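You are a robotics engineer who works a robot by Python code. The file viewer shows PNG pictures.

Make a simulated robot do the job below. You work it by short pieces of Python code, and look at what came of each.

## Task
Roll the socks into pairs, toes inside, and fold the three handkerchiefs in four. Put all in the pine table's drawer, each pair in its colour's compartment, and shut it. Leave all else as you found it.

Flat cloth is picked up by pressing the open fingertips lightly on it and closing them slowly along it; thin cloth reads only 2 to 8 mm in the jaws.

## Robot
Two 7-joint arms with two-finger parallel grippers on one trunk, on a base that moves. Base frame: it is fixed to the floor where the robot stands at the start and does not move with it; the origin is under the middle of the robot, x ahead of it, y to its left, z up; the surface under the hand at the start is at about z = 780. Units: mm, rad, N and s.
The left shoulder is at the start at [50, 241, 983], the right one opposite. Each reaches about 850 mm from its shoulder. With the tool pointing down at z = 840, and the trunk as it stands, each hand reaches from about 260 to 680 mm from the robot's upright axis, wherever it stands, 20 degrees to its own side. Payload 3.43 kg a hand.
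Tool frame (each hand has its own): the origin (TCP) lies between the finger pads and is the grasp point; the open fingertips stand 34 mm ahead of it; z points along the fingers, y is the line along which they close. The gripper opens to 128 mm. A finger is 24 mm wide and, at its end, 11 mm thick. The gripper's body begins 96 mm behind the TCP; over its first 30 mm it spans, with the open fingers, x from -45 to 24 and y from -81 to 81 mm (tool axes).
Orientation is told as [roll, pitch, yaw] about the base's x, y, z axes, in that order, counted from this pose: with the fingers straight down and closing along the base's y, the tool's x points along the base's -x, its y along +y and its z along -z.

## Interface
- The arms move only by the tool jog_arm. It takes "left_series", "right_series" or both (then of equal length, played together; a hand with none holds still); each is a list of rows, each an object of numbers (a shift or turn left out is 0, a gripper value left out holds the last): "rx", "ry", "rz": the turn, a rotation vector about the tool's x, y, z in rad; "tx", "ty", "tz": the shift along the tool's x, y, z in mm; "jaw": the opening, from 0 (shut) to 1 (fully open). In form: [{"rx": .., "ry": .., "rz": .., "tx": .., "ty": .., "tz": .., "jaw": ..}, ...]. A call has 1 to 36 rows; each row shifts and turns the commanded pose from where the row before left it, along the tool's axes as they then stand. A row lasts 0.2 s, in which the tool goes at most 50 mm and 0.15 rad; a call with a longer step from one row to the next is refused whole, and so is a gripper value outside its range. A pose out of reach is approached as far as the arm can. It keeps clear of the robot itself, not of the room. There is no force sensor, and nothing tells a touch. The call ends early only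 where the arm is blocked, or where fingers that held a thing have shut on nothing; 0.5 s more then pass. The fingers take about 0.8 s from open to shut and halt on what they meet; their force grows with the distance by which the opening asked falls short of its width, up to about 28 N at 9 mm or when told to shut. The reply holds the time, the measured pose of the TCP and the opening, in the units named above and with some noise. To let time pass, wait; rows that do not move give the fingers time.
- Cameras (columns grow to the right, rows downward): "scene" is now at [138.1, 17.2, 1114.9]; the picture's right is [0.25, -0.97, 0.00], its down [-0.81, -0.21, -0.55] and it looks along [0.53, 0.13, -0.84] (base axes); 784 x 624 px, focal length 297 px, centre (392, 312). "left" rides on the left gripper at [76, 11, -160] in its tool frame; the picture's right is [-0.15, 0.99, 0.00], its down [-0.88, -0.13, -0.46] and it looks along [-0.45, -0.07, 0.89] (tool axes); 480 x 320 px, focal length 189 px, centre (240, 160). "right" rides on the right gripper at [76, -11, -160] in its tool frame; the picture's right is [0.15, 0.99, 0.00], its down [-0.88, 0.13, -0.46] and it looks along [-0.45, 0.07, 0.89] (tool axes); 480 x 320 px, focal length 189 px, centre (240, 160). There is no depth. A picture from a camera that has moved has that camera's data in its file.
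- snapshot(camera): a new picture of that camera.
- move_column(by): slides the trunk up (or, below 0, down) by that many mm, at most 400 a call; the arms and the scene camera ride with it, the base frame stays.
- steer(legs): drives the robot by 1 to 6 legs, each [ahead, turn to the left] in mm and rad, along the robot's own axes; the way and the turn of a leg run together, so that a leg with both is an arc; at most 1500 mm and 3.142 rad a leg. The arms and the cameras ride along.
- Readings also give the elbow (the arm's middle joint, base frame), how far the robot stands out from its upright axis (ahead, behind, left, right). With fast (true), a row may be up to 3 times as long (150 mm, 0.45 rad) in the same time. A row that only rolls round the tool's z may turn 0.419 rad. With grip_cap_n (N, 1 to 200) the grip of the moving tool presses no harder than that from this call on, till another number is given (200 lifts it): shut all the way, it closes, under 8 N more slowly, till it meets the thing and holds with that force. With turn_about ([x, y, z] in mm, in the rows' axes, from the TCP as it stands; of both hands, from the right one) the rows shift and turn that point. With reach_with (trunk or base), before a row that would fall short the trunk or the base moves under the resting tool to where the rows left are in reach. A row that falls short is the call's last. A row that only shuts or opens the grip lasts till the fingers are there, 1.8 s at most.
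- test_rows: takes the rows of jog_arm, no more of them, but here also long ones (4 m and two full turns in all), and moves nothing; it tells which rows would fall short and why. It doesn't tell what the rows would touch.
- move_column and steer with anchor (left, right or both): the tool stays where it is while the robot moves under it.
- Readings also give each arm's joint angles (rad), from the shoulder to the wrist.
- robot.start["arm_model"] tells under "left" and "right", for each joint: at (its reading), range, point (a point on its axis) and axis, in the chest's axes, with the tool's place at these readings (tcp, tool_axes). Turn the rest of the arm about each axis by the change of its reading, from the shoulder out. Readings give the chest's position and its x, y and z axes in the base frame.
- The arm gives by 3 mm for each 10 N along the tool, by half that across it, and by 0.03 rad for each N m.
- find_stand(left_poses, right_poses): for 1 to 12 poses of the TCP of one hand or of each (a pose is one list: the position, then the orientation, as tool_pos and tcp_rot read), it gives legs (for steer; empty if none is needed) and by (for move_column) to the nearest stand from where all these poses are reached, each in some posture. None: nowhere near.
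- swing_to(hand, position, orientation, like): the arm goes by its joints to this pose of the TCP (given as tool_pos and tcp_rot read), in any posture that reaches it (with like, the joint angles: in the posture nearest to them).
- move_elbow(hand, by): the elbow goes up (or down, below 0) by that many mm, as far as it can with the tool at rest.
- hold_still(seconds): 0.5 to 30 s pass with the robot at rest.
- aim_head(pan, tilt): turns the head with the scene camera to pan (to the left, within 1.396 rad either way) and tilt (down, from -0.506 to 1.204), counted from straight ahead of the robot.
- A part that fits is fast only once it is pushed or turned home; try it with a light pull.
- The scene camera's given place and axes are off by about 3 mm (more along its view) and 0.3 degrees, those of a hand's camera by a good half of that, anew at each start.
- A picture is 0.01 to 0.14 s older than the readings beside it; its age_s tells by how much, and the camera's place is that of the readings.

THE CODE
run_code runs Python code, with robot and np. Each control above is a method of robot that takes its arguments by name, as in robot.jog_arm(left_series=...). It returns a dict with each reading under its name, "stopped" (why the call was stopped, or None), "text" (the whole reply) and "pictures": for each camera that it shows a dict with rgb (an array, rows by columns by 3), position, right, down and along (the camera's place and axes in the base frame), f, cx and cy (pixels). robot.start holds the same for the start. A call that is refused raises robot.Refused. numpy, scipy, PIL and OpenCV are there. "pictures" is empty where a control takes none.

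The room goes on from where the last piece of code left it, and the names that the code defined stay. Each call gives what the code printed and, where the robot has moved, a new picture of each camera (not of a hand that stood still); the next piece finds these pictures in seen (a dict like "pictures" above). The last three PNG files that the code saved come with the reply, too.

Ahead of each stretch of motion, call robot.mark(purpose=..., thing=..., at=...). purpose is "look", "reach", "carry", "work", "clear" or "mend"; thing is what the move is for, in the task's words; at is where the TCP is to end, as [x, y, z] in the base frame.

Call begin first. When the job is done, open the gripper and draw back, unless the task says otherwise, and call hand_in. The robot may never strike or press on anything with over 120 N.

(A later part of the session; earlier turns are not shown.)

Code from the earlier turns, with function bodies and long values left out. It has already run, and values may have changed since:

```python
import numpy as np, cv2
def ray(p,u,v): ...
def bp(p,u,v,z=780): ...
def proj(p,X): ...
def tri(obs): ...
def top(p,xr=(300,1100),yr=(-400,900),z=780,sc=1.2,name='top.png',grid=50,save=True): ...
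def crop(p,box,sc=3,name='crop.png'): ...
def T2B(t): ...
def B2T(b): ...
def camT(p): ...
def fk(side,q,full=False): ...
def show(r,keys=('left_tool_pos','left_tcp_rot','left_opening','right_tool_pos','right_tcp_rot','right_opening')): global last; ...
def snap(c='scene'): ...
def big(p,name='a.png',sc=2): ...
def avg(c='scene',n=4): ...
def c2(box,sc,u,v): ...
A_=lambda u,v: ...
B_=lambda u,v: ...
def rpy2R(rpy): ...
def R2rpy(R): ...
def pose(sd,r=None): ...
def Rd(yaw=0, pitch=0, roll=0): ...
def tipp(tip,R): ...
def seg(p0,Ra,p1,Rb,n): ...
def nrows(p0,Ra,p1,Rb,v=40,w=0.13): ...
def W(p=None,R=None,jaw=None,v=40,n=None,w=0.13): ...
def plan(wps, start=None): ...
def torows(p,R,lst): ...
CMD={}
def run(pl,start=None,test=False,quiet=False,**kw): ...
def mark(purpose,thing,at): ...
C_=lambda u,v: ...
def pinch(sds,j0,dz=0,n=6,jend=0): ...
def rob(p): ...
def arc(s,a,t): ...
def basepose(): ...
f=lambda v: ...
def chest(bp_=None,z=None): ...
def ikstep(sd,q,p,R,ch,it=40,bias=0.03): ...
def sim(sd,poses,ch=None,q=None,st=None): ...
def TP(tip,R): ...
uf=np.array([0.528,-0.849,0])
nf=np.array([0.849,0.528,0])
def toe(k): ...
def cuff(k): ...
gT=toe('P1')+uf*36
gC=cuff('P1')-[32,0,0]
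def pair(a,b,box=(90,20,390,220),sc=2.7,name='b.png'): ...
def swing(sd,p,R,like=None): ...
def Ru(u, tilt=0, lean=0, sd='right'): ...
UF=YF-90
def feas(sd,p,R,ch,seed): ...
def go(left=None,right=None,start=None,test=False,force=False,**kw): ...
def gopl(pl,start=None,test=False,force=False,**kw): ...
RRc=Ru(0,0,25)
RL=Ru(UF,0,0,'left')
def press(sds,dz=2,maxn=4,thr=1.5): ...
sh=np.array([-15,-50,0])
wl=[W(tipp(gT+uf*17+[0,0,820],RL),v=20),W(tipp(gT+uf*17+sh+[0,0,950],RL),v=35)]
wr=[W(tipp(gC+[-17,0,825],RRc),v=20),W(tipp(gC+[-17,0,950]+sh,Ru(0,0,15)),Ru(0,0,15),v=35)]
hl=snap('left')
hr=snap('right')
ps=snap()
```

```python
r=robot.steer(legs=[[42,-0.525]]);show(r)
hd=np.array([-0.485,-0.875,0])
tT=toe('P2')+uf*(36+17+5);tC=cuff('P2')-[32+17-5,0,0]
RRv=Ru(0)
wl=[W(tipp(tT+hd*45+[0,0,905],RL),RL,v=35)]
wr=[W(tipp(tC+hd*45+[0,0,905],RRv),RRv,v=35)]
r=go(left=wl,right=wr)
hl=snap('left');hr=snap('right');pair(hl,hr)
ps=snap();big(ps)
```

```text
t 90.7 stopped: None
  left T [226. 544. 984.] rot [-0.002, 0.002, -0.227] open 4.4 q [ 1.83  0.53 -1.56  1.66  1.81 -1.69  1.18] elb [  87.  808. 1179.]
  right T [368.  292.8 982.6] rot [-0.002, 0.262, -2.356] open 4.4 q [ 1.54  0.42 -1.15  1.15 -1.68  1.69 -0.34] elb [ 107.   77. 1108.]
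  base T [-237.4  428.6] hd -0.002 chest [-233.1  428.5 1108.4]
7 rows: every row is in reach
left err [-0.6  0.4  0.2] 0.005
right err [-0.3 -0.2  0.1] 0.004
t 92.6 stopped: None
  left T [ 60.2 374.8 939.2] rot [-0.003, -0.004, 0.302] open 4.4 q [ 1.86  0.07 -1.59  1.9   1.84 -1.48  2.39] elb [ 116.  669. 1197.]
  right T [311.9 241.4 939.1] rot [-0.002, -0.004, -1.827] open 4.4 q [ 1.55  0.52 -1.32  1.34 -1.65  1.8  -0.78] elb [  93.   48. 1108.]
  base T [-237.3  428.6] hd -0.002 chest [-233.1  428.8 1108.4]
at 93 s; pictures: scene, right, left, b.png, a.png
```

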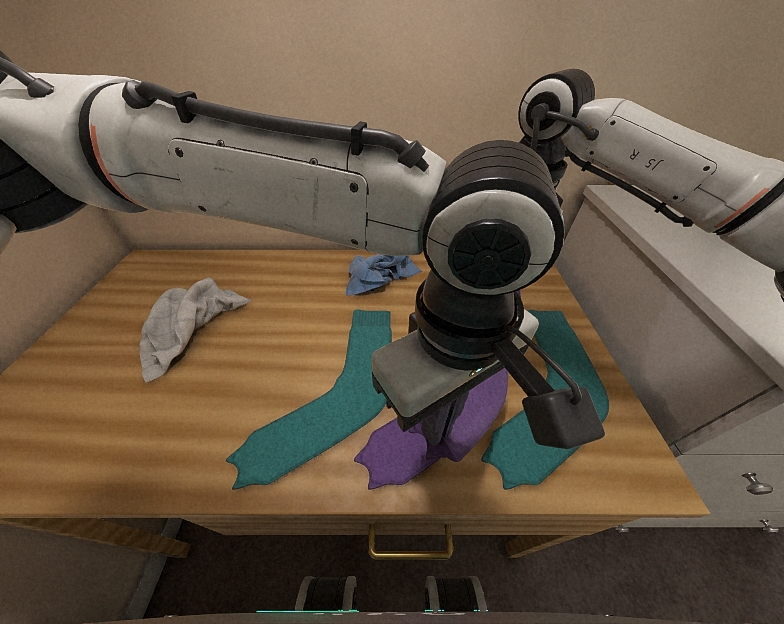

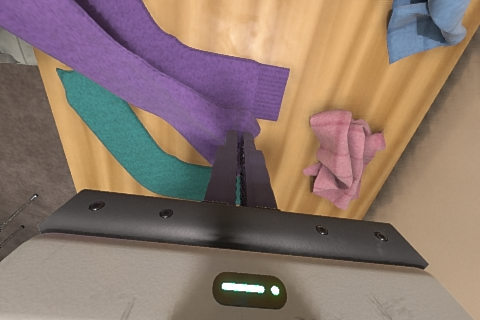

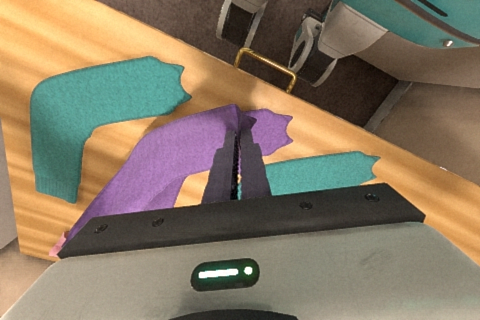

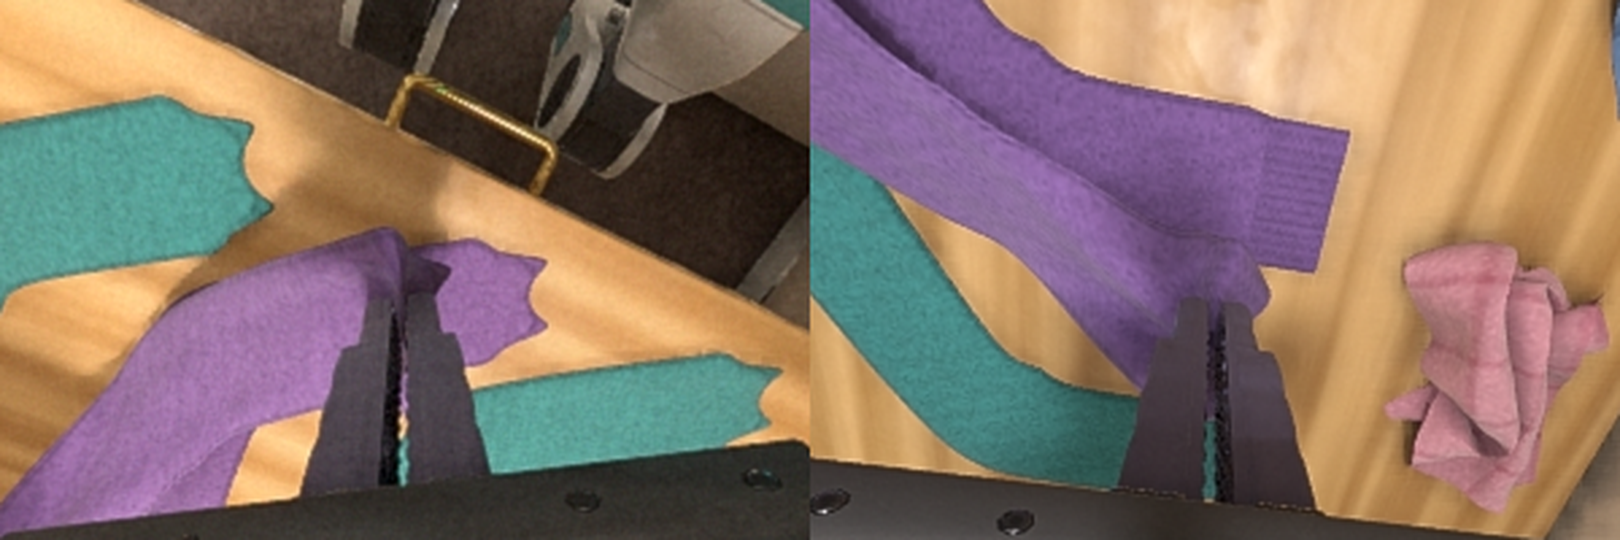

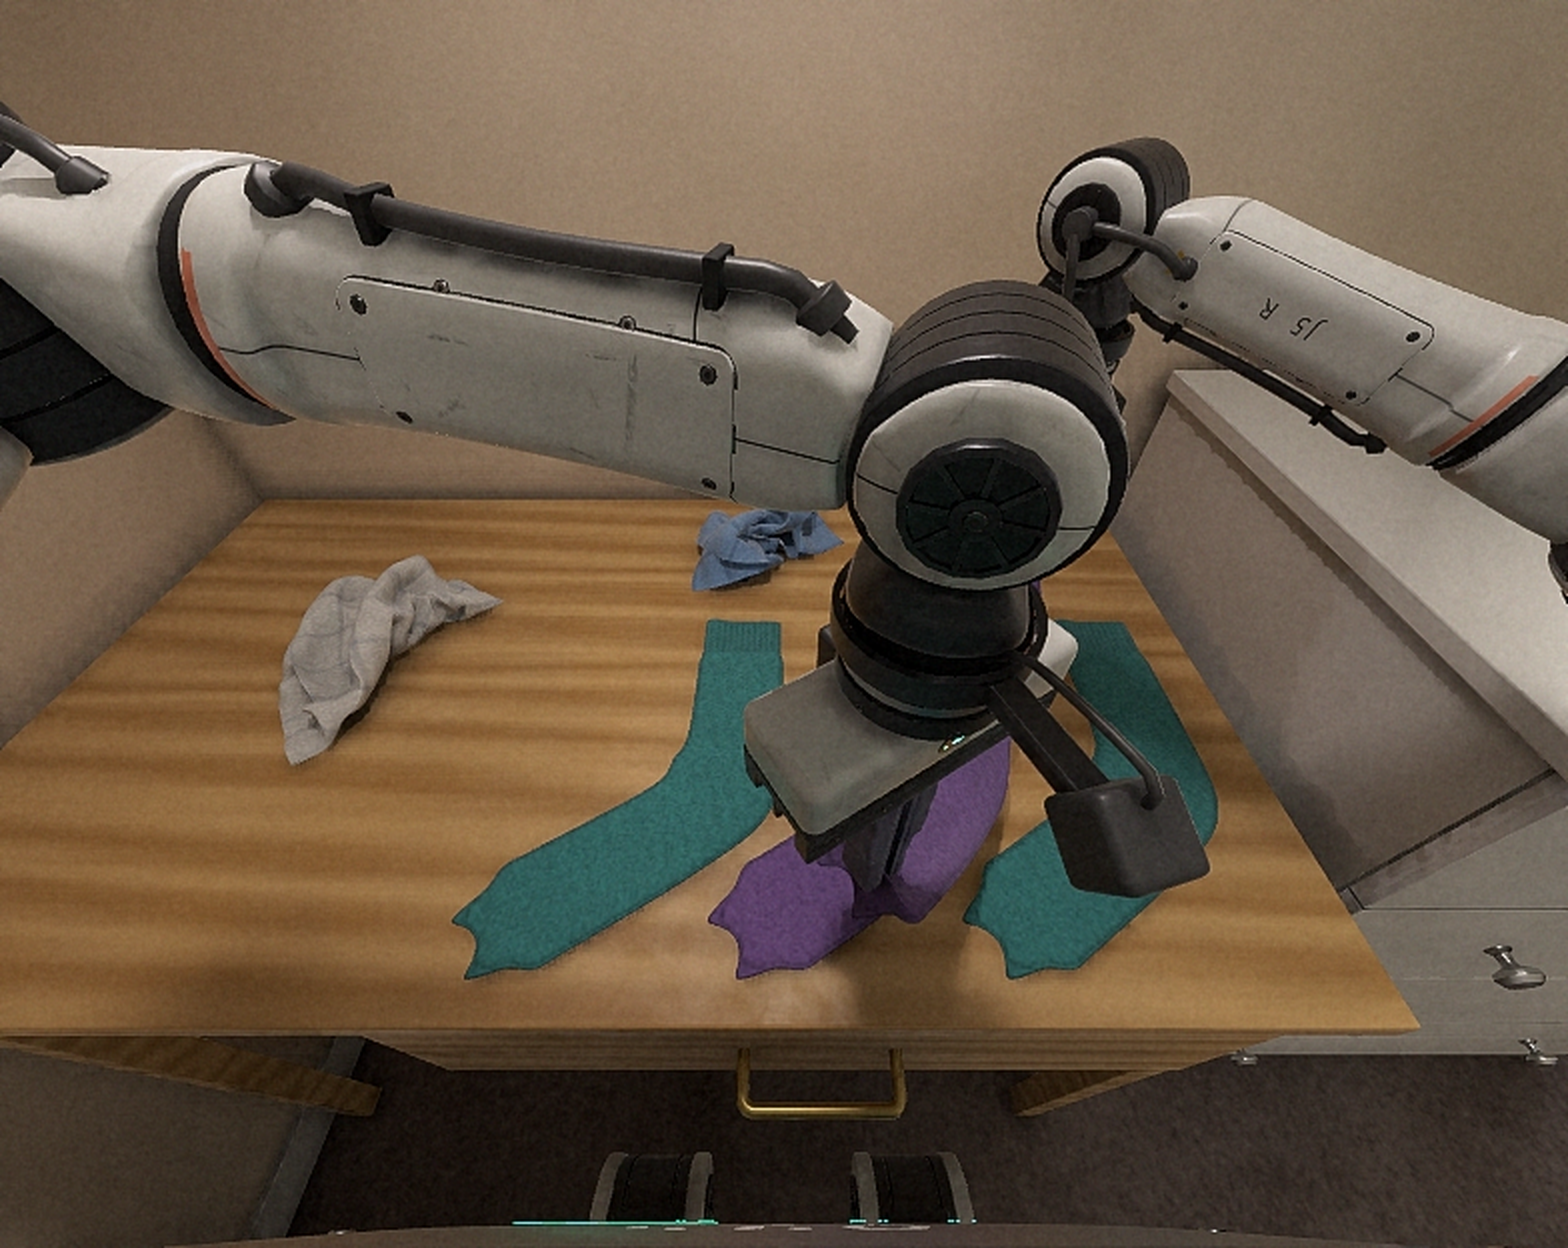

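```python
wl=[W(tipp(tT+hd*o+[0,0,z],RL),RL,v=v) for o,z,v in((42,872,20),(22,825,20),(0,790,15))]
wr=[W(tipp(tC+hd*o+[0,0,z],RRv),RRv,v=v) for o,z,v in((42,872,20),(22,825,20),(0,790,15))]
r=go(left=wl,right=wr)
hl=snap('left');hr=snap('right');pair(hl,hr,box=(0,0,480,220),sc=1.7)
ps=snap();crop(ps,(300,280,620,520),5,'a.png')
```

```text
8 rows: every row is in reach
left err [ 0.2 -0.5 -1. ] 0.009
right err [0.8 0.2 0.2] 0.004
t 95.7 stopped: None
  left T [ 82.8 413.3 823. ] rot [0.0, 0.009, 0.298] open 4.4 q [ 1.68  0.17 -1.83  1.96  1.58 -1.3   2.34] elb [ 126.  702. 1137.]
  right T [334.8 281.2 824.2] rot [0.003, 0.003, -1.827] open 4.4 q [ 1.38  0.39 -1.4   1.18 -1.77  1.59 -0.8 ] elb [ 105.   86. 1057.]
  base T [-237.3  428.6] hd -0.002 chest [-233.   428.7 1108.9]
at 96 s; pictures: scene, right, left, b.png, a.png
```

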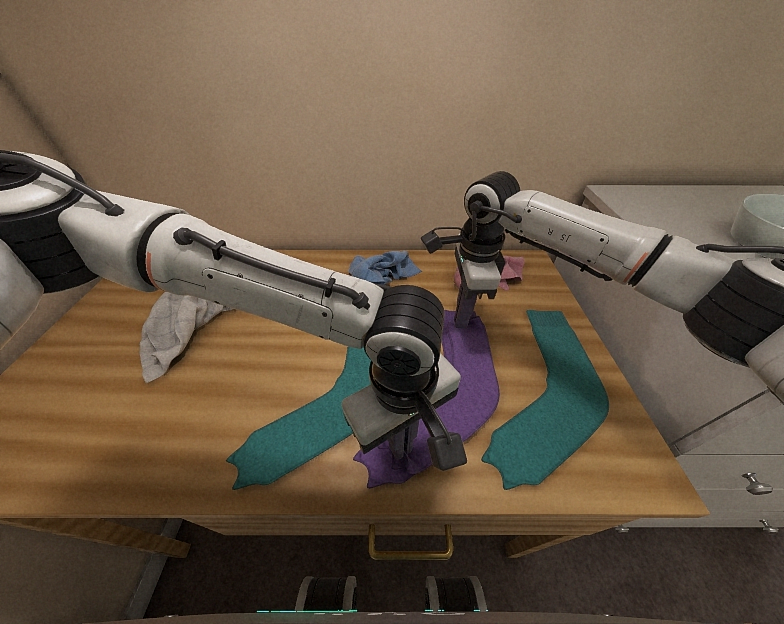

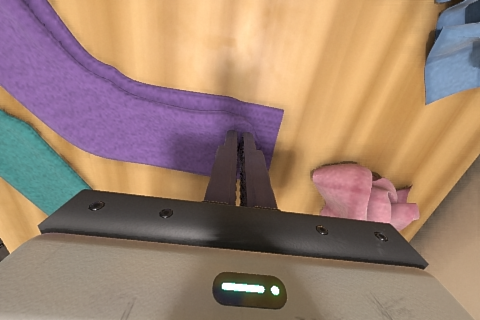

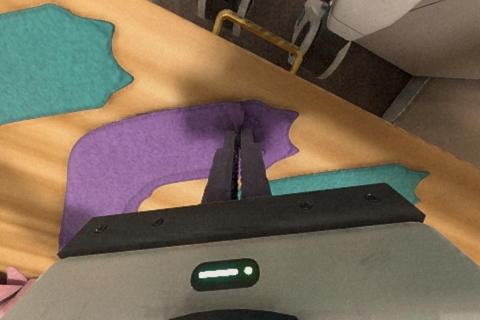

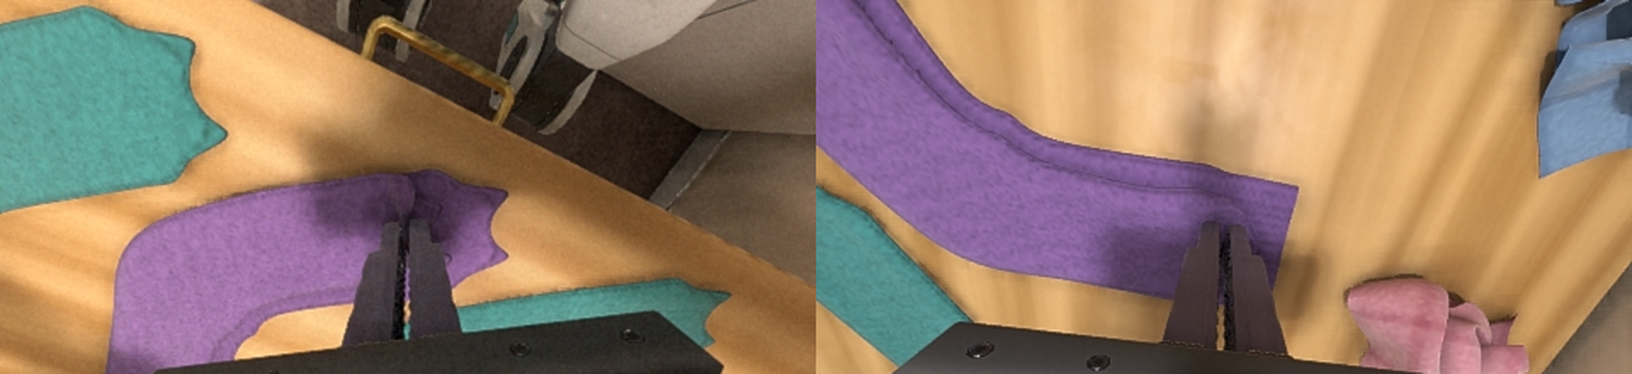

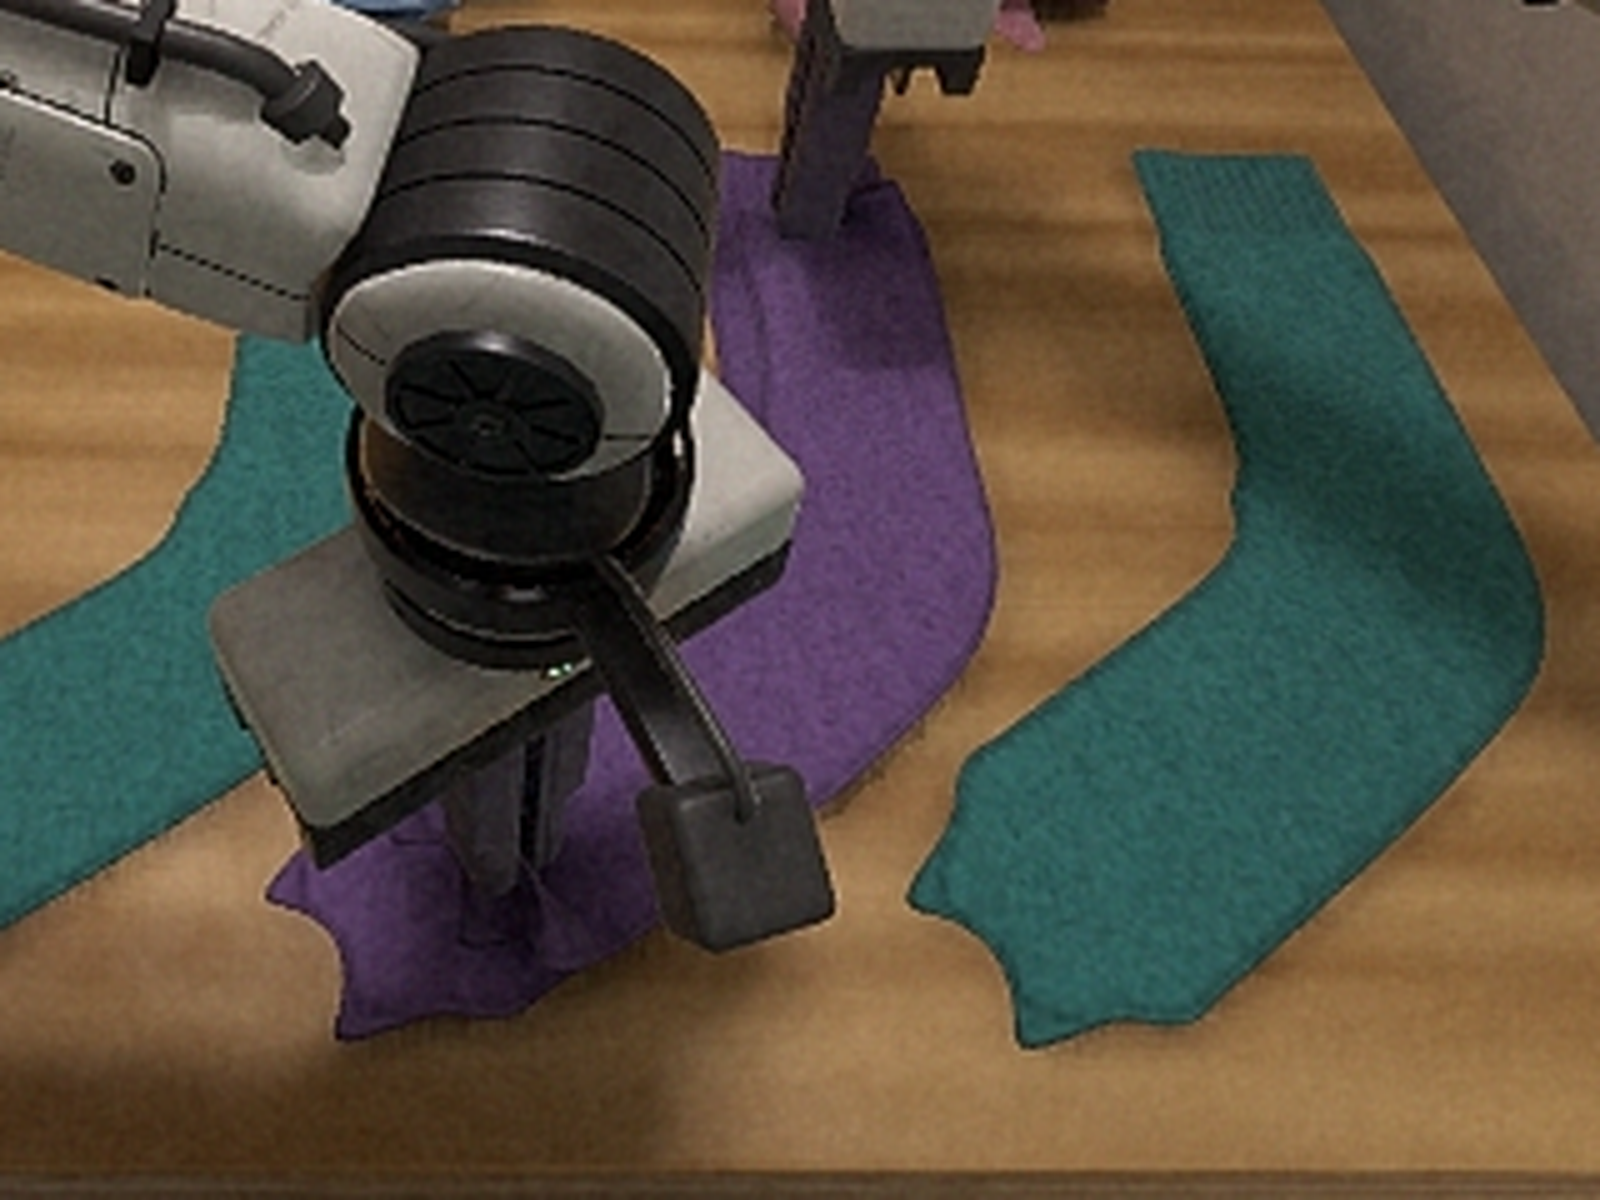

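```python
a=tT+nf*5;b=tC+[0,10,0]
r=go(left=[W(tipp(a+[0,0,788],RL),n=2)],right=[W(tipp(b+[0,0,788],RRv),n=2)],start=dict(CMD),quiet=True)
mark('clear','purple sock',a+[0,0,860])
r=go(left=[W(tipp(a-uf*2+[0,0,788],RL),jaw=30),W(tipp(a-uf*14+[0,0,789],RL),jaw=38,n=3),W(tipp(a-uf*14+[0,0,825],RL),n=2)],
     right=[W(tipp(b+[2,0,788],RRv),jaw=30),W(tipp(b+[14,0,789],RRv),jaw=38,n=3),W(tipp(b+[14,0,825],RRv),n=2)],start=dict(CMD),quiet=True)
gT=toe('T2')+uf*36;gC=cuff('T2')-[32,0,0]
mark('reach','teal sock',gT+[0,0,816])
wl=[W(tipp(gT+[0,30,825],RL),RL,v=40),W(tipp(gT+[0,0,790],RL),v=20),W(tipp(gT+[0,0,780.5],RL),v=5)]
wr=[W(tipp(gC+[0,30,825],RRv),RRv,v=40),W(tipp(gC+[0,0,790],RRv),v=20),W(tipp(gC+[0,0,780.5],RRv),v=5)]
r=go(left=wl,right=wr,test=True)
ps=snap();crop(ps,(300,280,620,520),5,'a.png')
```

```text
2 rows: every row is in reach
6 rows: every row is in reach
10 rows: left hand would fall short: row 7, 8 (row 7: the arm would meet the robot's body; short by 15.0 mm and 0.0 rad; no clear posture reaches the last pose from here; it does with the tool turned by [-0.244, -0.07, 0.0] rad about the base axes; with reach_with the robot looks for a place from which the rows are in reach)
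at 98 s; pictures: scene, right, left, a.png
```

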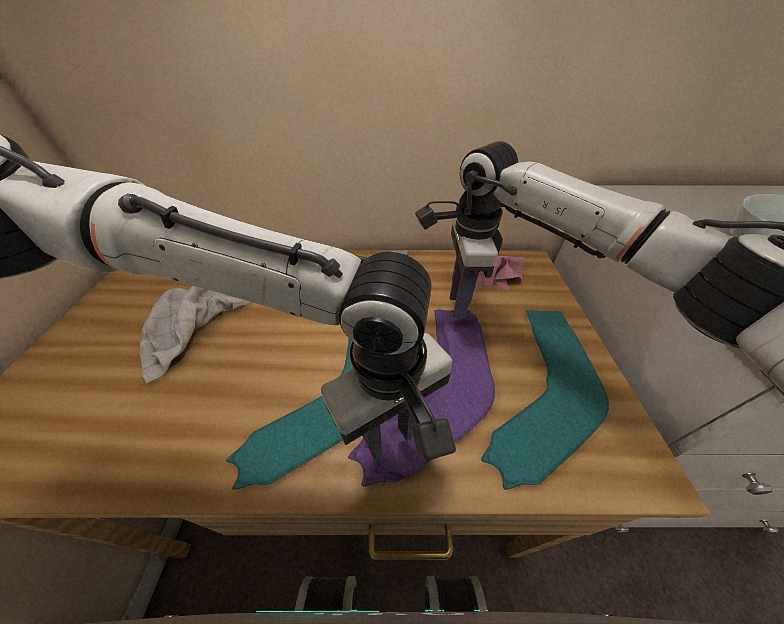

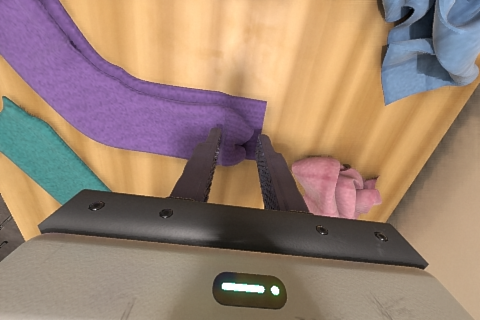

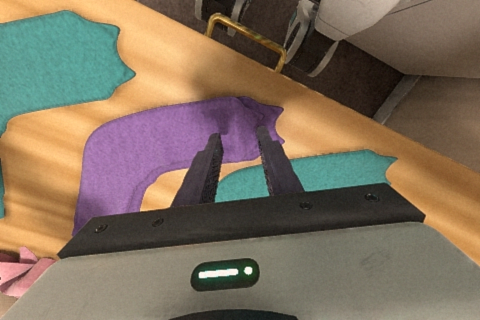

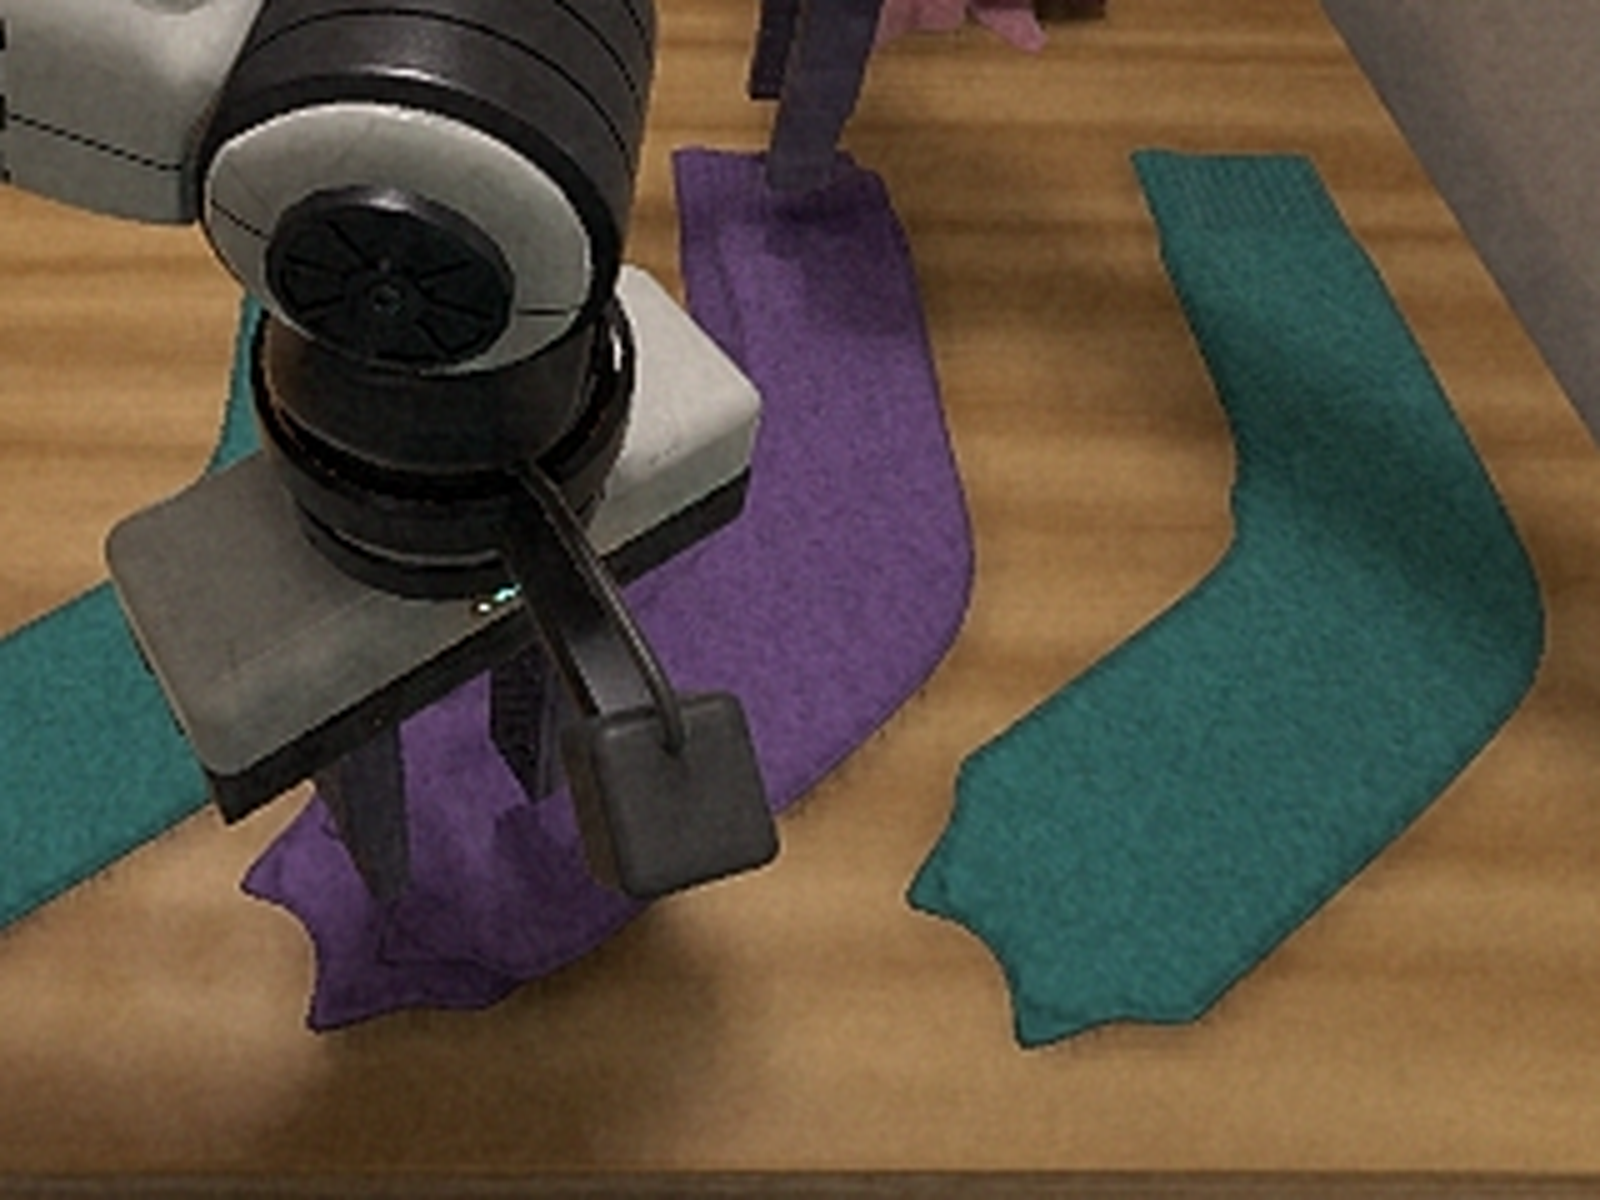

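```python
RL2=Rd(UF,22)
gT=toe('T2')+uf*36;gC=cuff('T2')-[36,0,0]
wl=[W(tipp(gT+[-5,45,835],Rd(UF+15,20)),Rd(UF+15,20),36,v=40,w=0.145),W(tipp(gT+[0,0,796],RL2),RL2,v=20),W(tipp(gT+[0,0,785],RL2),v=5)]
wr=[W(tipp(gC+[0,20,825],RRv),RRv,v=40),W(tipp(gC+[0,0,792],RRv),v=20),W(tipp(gC+[0,0,780.5],RRv),v=5)]
r=go(left=wl,right=wr)
hl=snap('left');hr=snap('right');pair(hl,hr)
```

```text
16 rows: every row is in reach
left err [-1.1  0.2  1.3] 0.007
right err [ 0.2 -0.5  2.9] 0.003
t 101.6 stopped: None
  left T [ 63.2 253.4 817.8] rot [0.007, -0.384, -1.276] open 35.4 q [ 1.69 -0.19 -1.88  1.84  1.23 -1.04  1.15] elb [ 117.  591. 1139.]
  right T [342.2  90.5 817.4] rot [0.002, 0.002, -1.829] open 38.4 q [ 1.36  0.72 -1.38  1.12 -1.73  1.55 -1.19] elb [  56.   -4. 1062.]
  base T [-237.4  428.7] hd -0.002 chest [-233.7  429.1 1108.8]
at 102 s; pictures: scene, right, left, b.png
```

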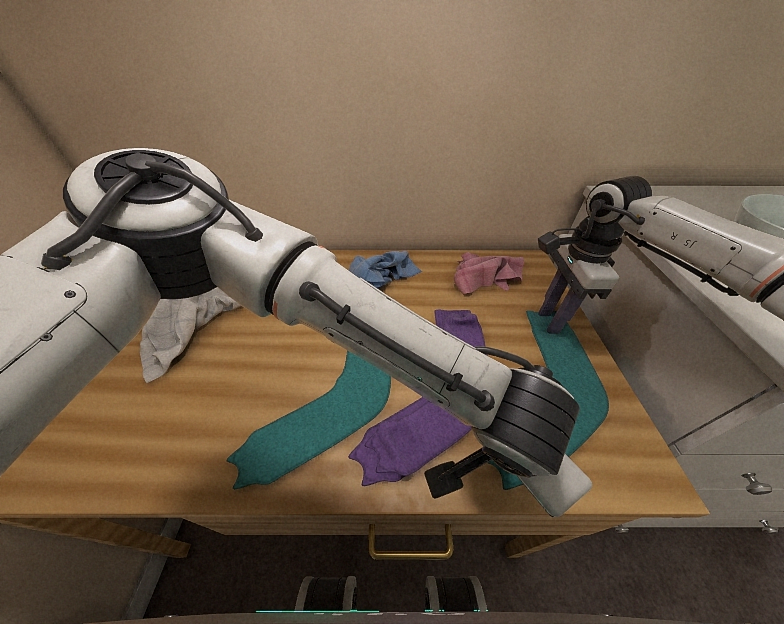

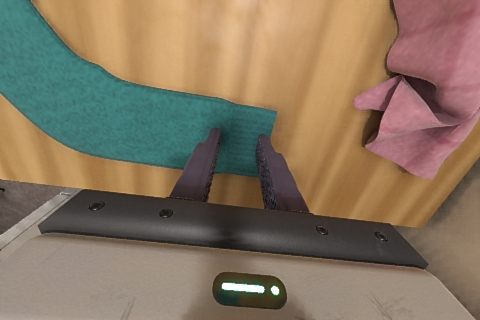

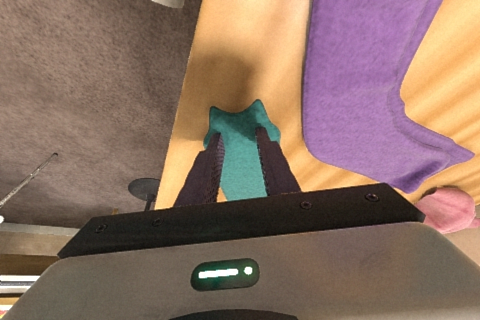

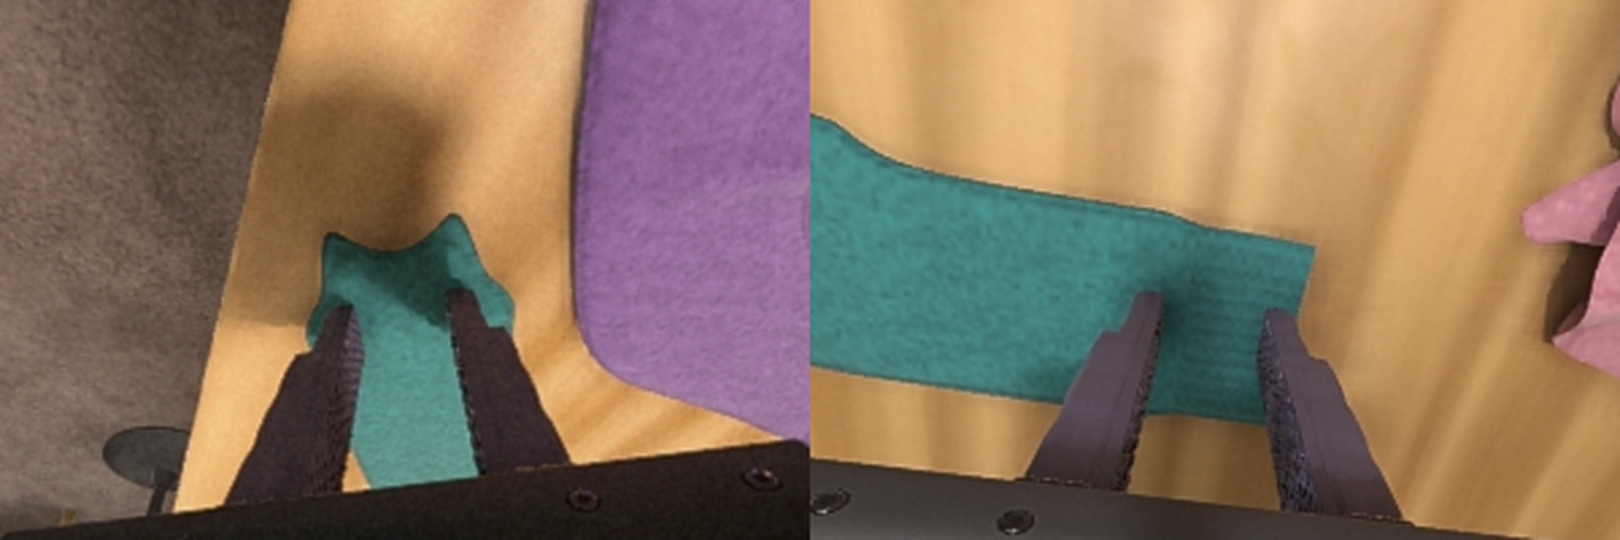

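```python
def pinch(sds,j0,dz=0,step=6,jend=0,**kw):
    pl={}
    for sd in sds:
        p,R=CMD[sd];p=p-[0,0,dz]
        js=list(np.arange(j0-step,max(jend,8),-step))+[jend,jend]
        pl[sd]=([(p,R,None)] if dz else [])+[(p+R[:,2]*(0.05*(i%2)),R,j) for i,j in enumerate(js)]
    return run(pl,start=dict(CMD),**kw)
r=pinch(['left','right'],37,dz=0.5,step=5)
assert r['left_opening']>2 and r['right_opening']>2
tT=toe('T1')+uf*(36+3)+nf*2;tC=cuff('T1')-[36+17-3,-3,0]
mark('carry','teal sock',tT+[0,0,820])
RRc=Ru(0,0,12)
wl=[W(tipp(gT+[0,8,830],RL2),v=20),W(tipp(gT+[0,50,915],RL2),v=35),W(tipp(tT+hd*100+[0,0,920],RL2),v=40),W(tipp(tT+hd*35+[0,0,890],RL2),v=25)]
wr=[W(tipp(gC+[-17,8,826],RRv),v=20),W(tipp(gC+[-17,50,912],RRv),v=35),W(tipp(tC+hd*100+[0,0,917],RRc),RRc,v=40),W(tipp(tC+hd*35+[0,0,887],RRc),v=25)]
r=go(left=wl,right=wr,start=dict(CMD))
hl=snap('left');hr=snap('right');pair(hl,hr,box=(0,0,480,220),sc=1.7)
```

```text
left err [-1.2 -0.3  1.8] 0.008
right err [0.5 0.4 3.3] 0.007
t 118.5 stopped: None
  left T [ 63.1 253.  817.8] rot [0.002, -0.382, -1.279] open 4.2 q [ 1.69 -0.19 -1.88  1.84  1.23 -1.04  1.14] elb [ 117.  592. 1138.]
  right T [342.5  91.4 817.3] rot [0.004, 0.002, -1.822] open 3.9 q [ 1.36  0.72 -1.38  1.12 -1.74  1.55 -1.19] elb [  57.   -3. 1061.]
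  base T [-237.3  428.6] hd -0.002 chest [-233.7  429.1 1108.6]
16 rows: left hand would fall short: row 11, 12, 13, 14, 16 (row 11: joint 4 at its end (1 is at the shoulder); short by 16.0 mm and 0.0 rad; the last pose is in reach with the trunk moved by -100.0 mm; with reach_with the robot looks for a place from which the rows are in reach)
Traceback (most recent call last):
  File "code38", line 16, in <module>
    r=go(left=wl,right=wr,start=dict(CMD))
  File "code30", line 5, in go
    return gopl(plan(w,start),start,test,force,**kw)
  File "code30", line 9, in gopl
    if 'short' in r['text'] and not force: raise RuntimeError('not in reach')
                                           ^^^^^^^^^^^^^^^^^^^^^^^^^^^^^^^^^^
RuntimeError: not in reach
at 119 s; pictures: scene, right, left
```

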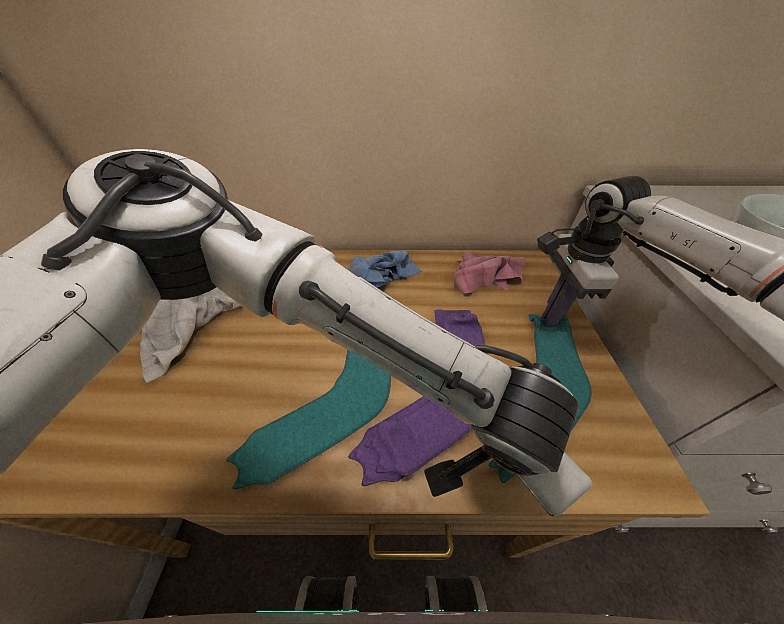

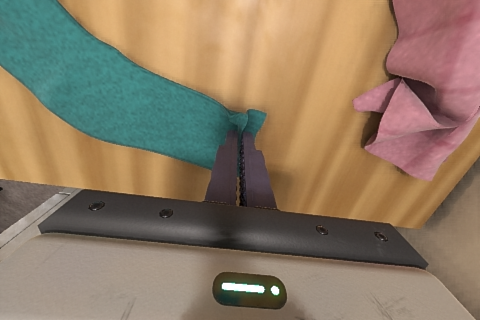

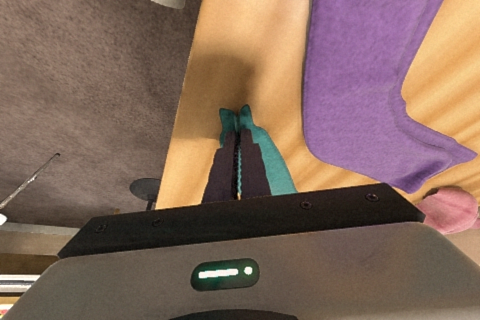

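```python
RL3=Rd(UF,0)
tT=toe('T1')+uf*(36+3)+nf*2
wl=[W(tipp(gT+[0,8,830],RL2),v=20),W(tipp(gT+[0,50,915],RL2),v=35),W(tipp(tT+hd*100+[25,0,920],RL3),RL3,v=40),W(tipp(tT+hd*35+[0,0,890],RL3),v=25)]
wr=[W(tipp(gC+[-17,8,826],RRv),v=20),W(tipp(gC+[-17,50,912],RRv),v=35),W(tipp(tC+hd*100+[25,0,917],RRc),RRc,v=40),W(tipp(tC+hd*35+[0,0,887],RRc),v=25)]
go(left=wl+[W(tipp(tT+[0,0,790],RL3))],right=wr+[W(tipp(tC+[0,0,790],RRc))],start=dict(CMD),test=True)
r=go(left=wl,right=wr,start=dict(CMD))
hl=snap('left');hr=snap('right');pair(hl,hr,box=(0,0,480,220),sc=1.7)
```

```text
18 rows: every row is in reach
15 rows: every row is in reach
left err [ 0.1 -0.1  0.1] 0.006
right err [ 0.5  0.6 -0.5] 0.007
t 122.0 stopped: None
  left T [ 57.4 590.2 924.1] rot [0.002, 0.003, -1.276] open 4.1 q [ 1.87  0.85 -1.67  2.4   1.8  -1.52  0.52] elb [  29.  889. 1173.]
  right T [311.5 436.9 919.8] rot [-0.007, 0.208, -1.829] open 3.9 q [ 1.5   0.14 -1.3   1.12 -1.62  1.61 -0.61] elb [ 125.  161. 1094.]
  base T [-237.3  428.6] hd -0.002 chest [-233.   428.4 1109.4]
at 122 s; pictures: scene, right, left, b.png
```

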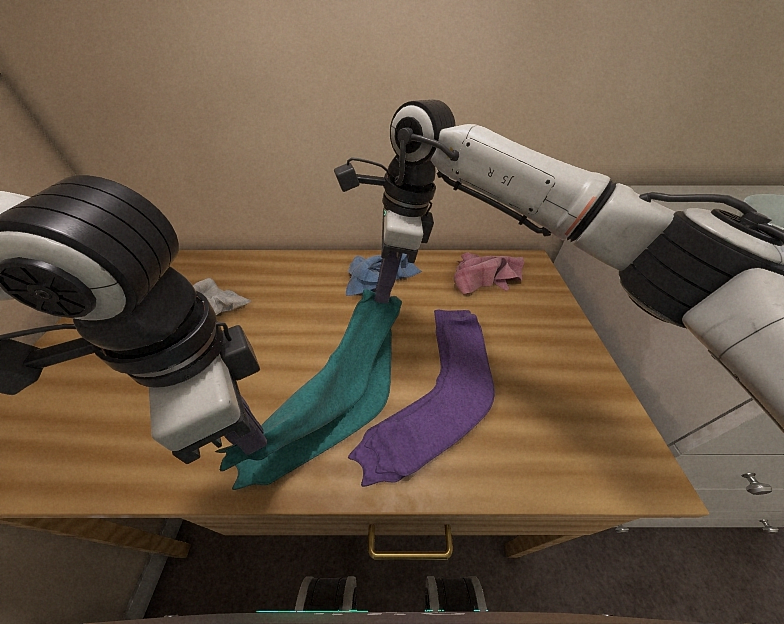

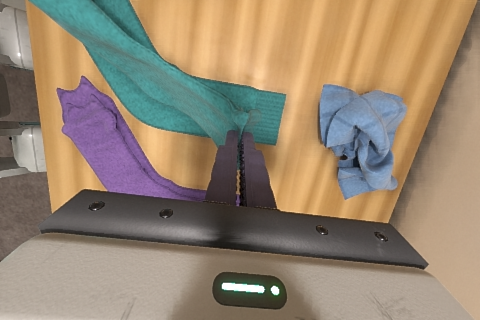

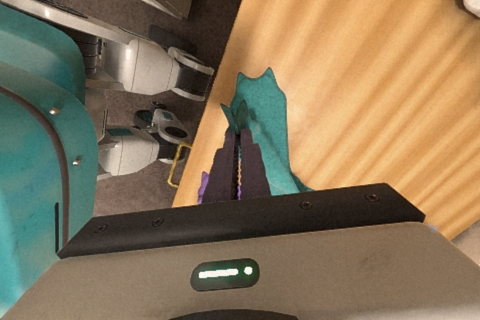

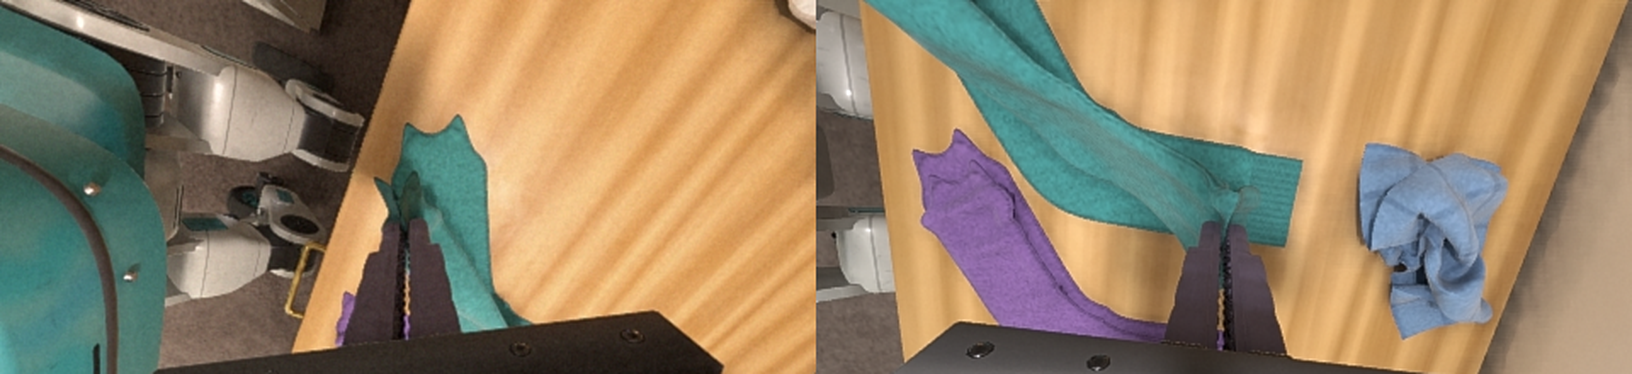

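```python
ps=snap();crop(ps,(200,280,520,510),5,'a.png');crop(hr,(0,0,320,210),5,'b.png')
```

```text
at 122 s; pictures: a.png, b.png
```

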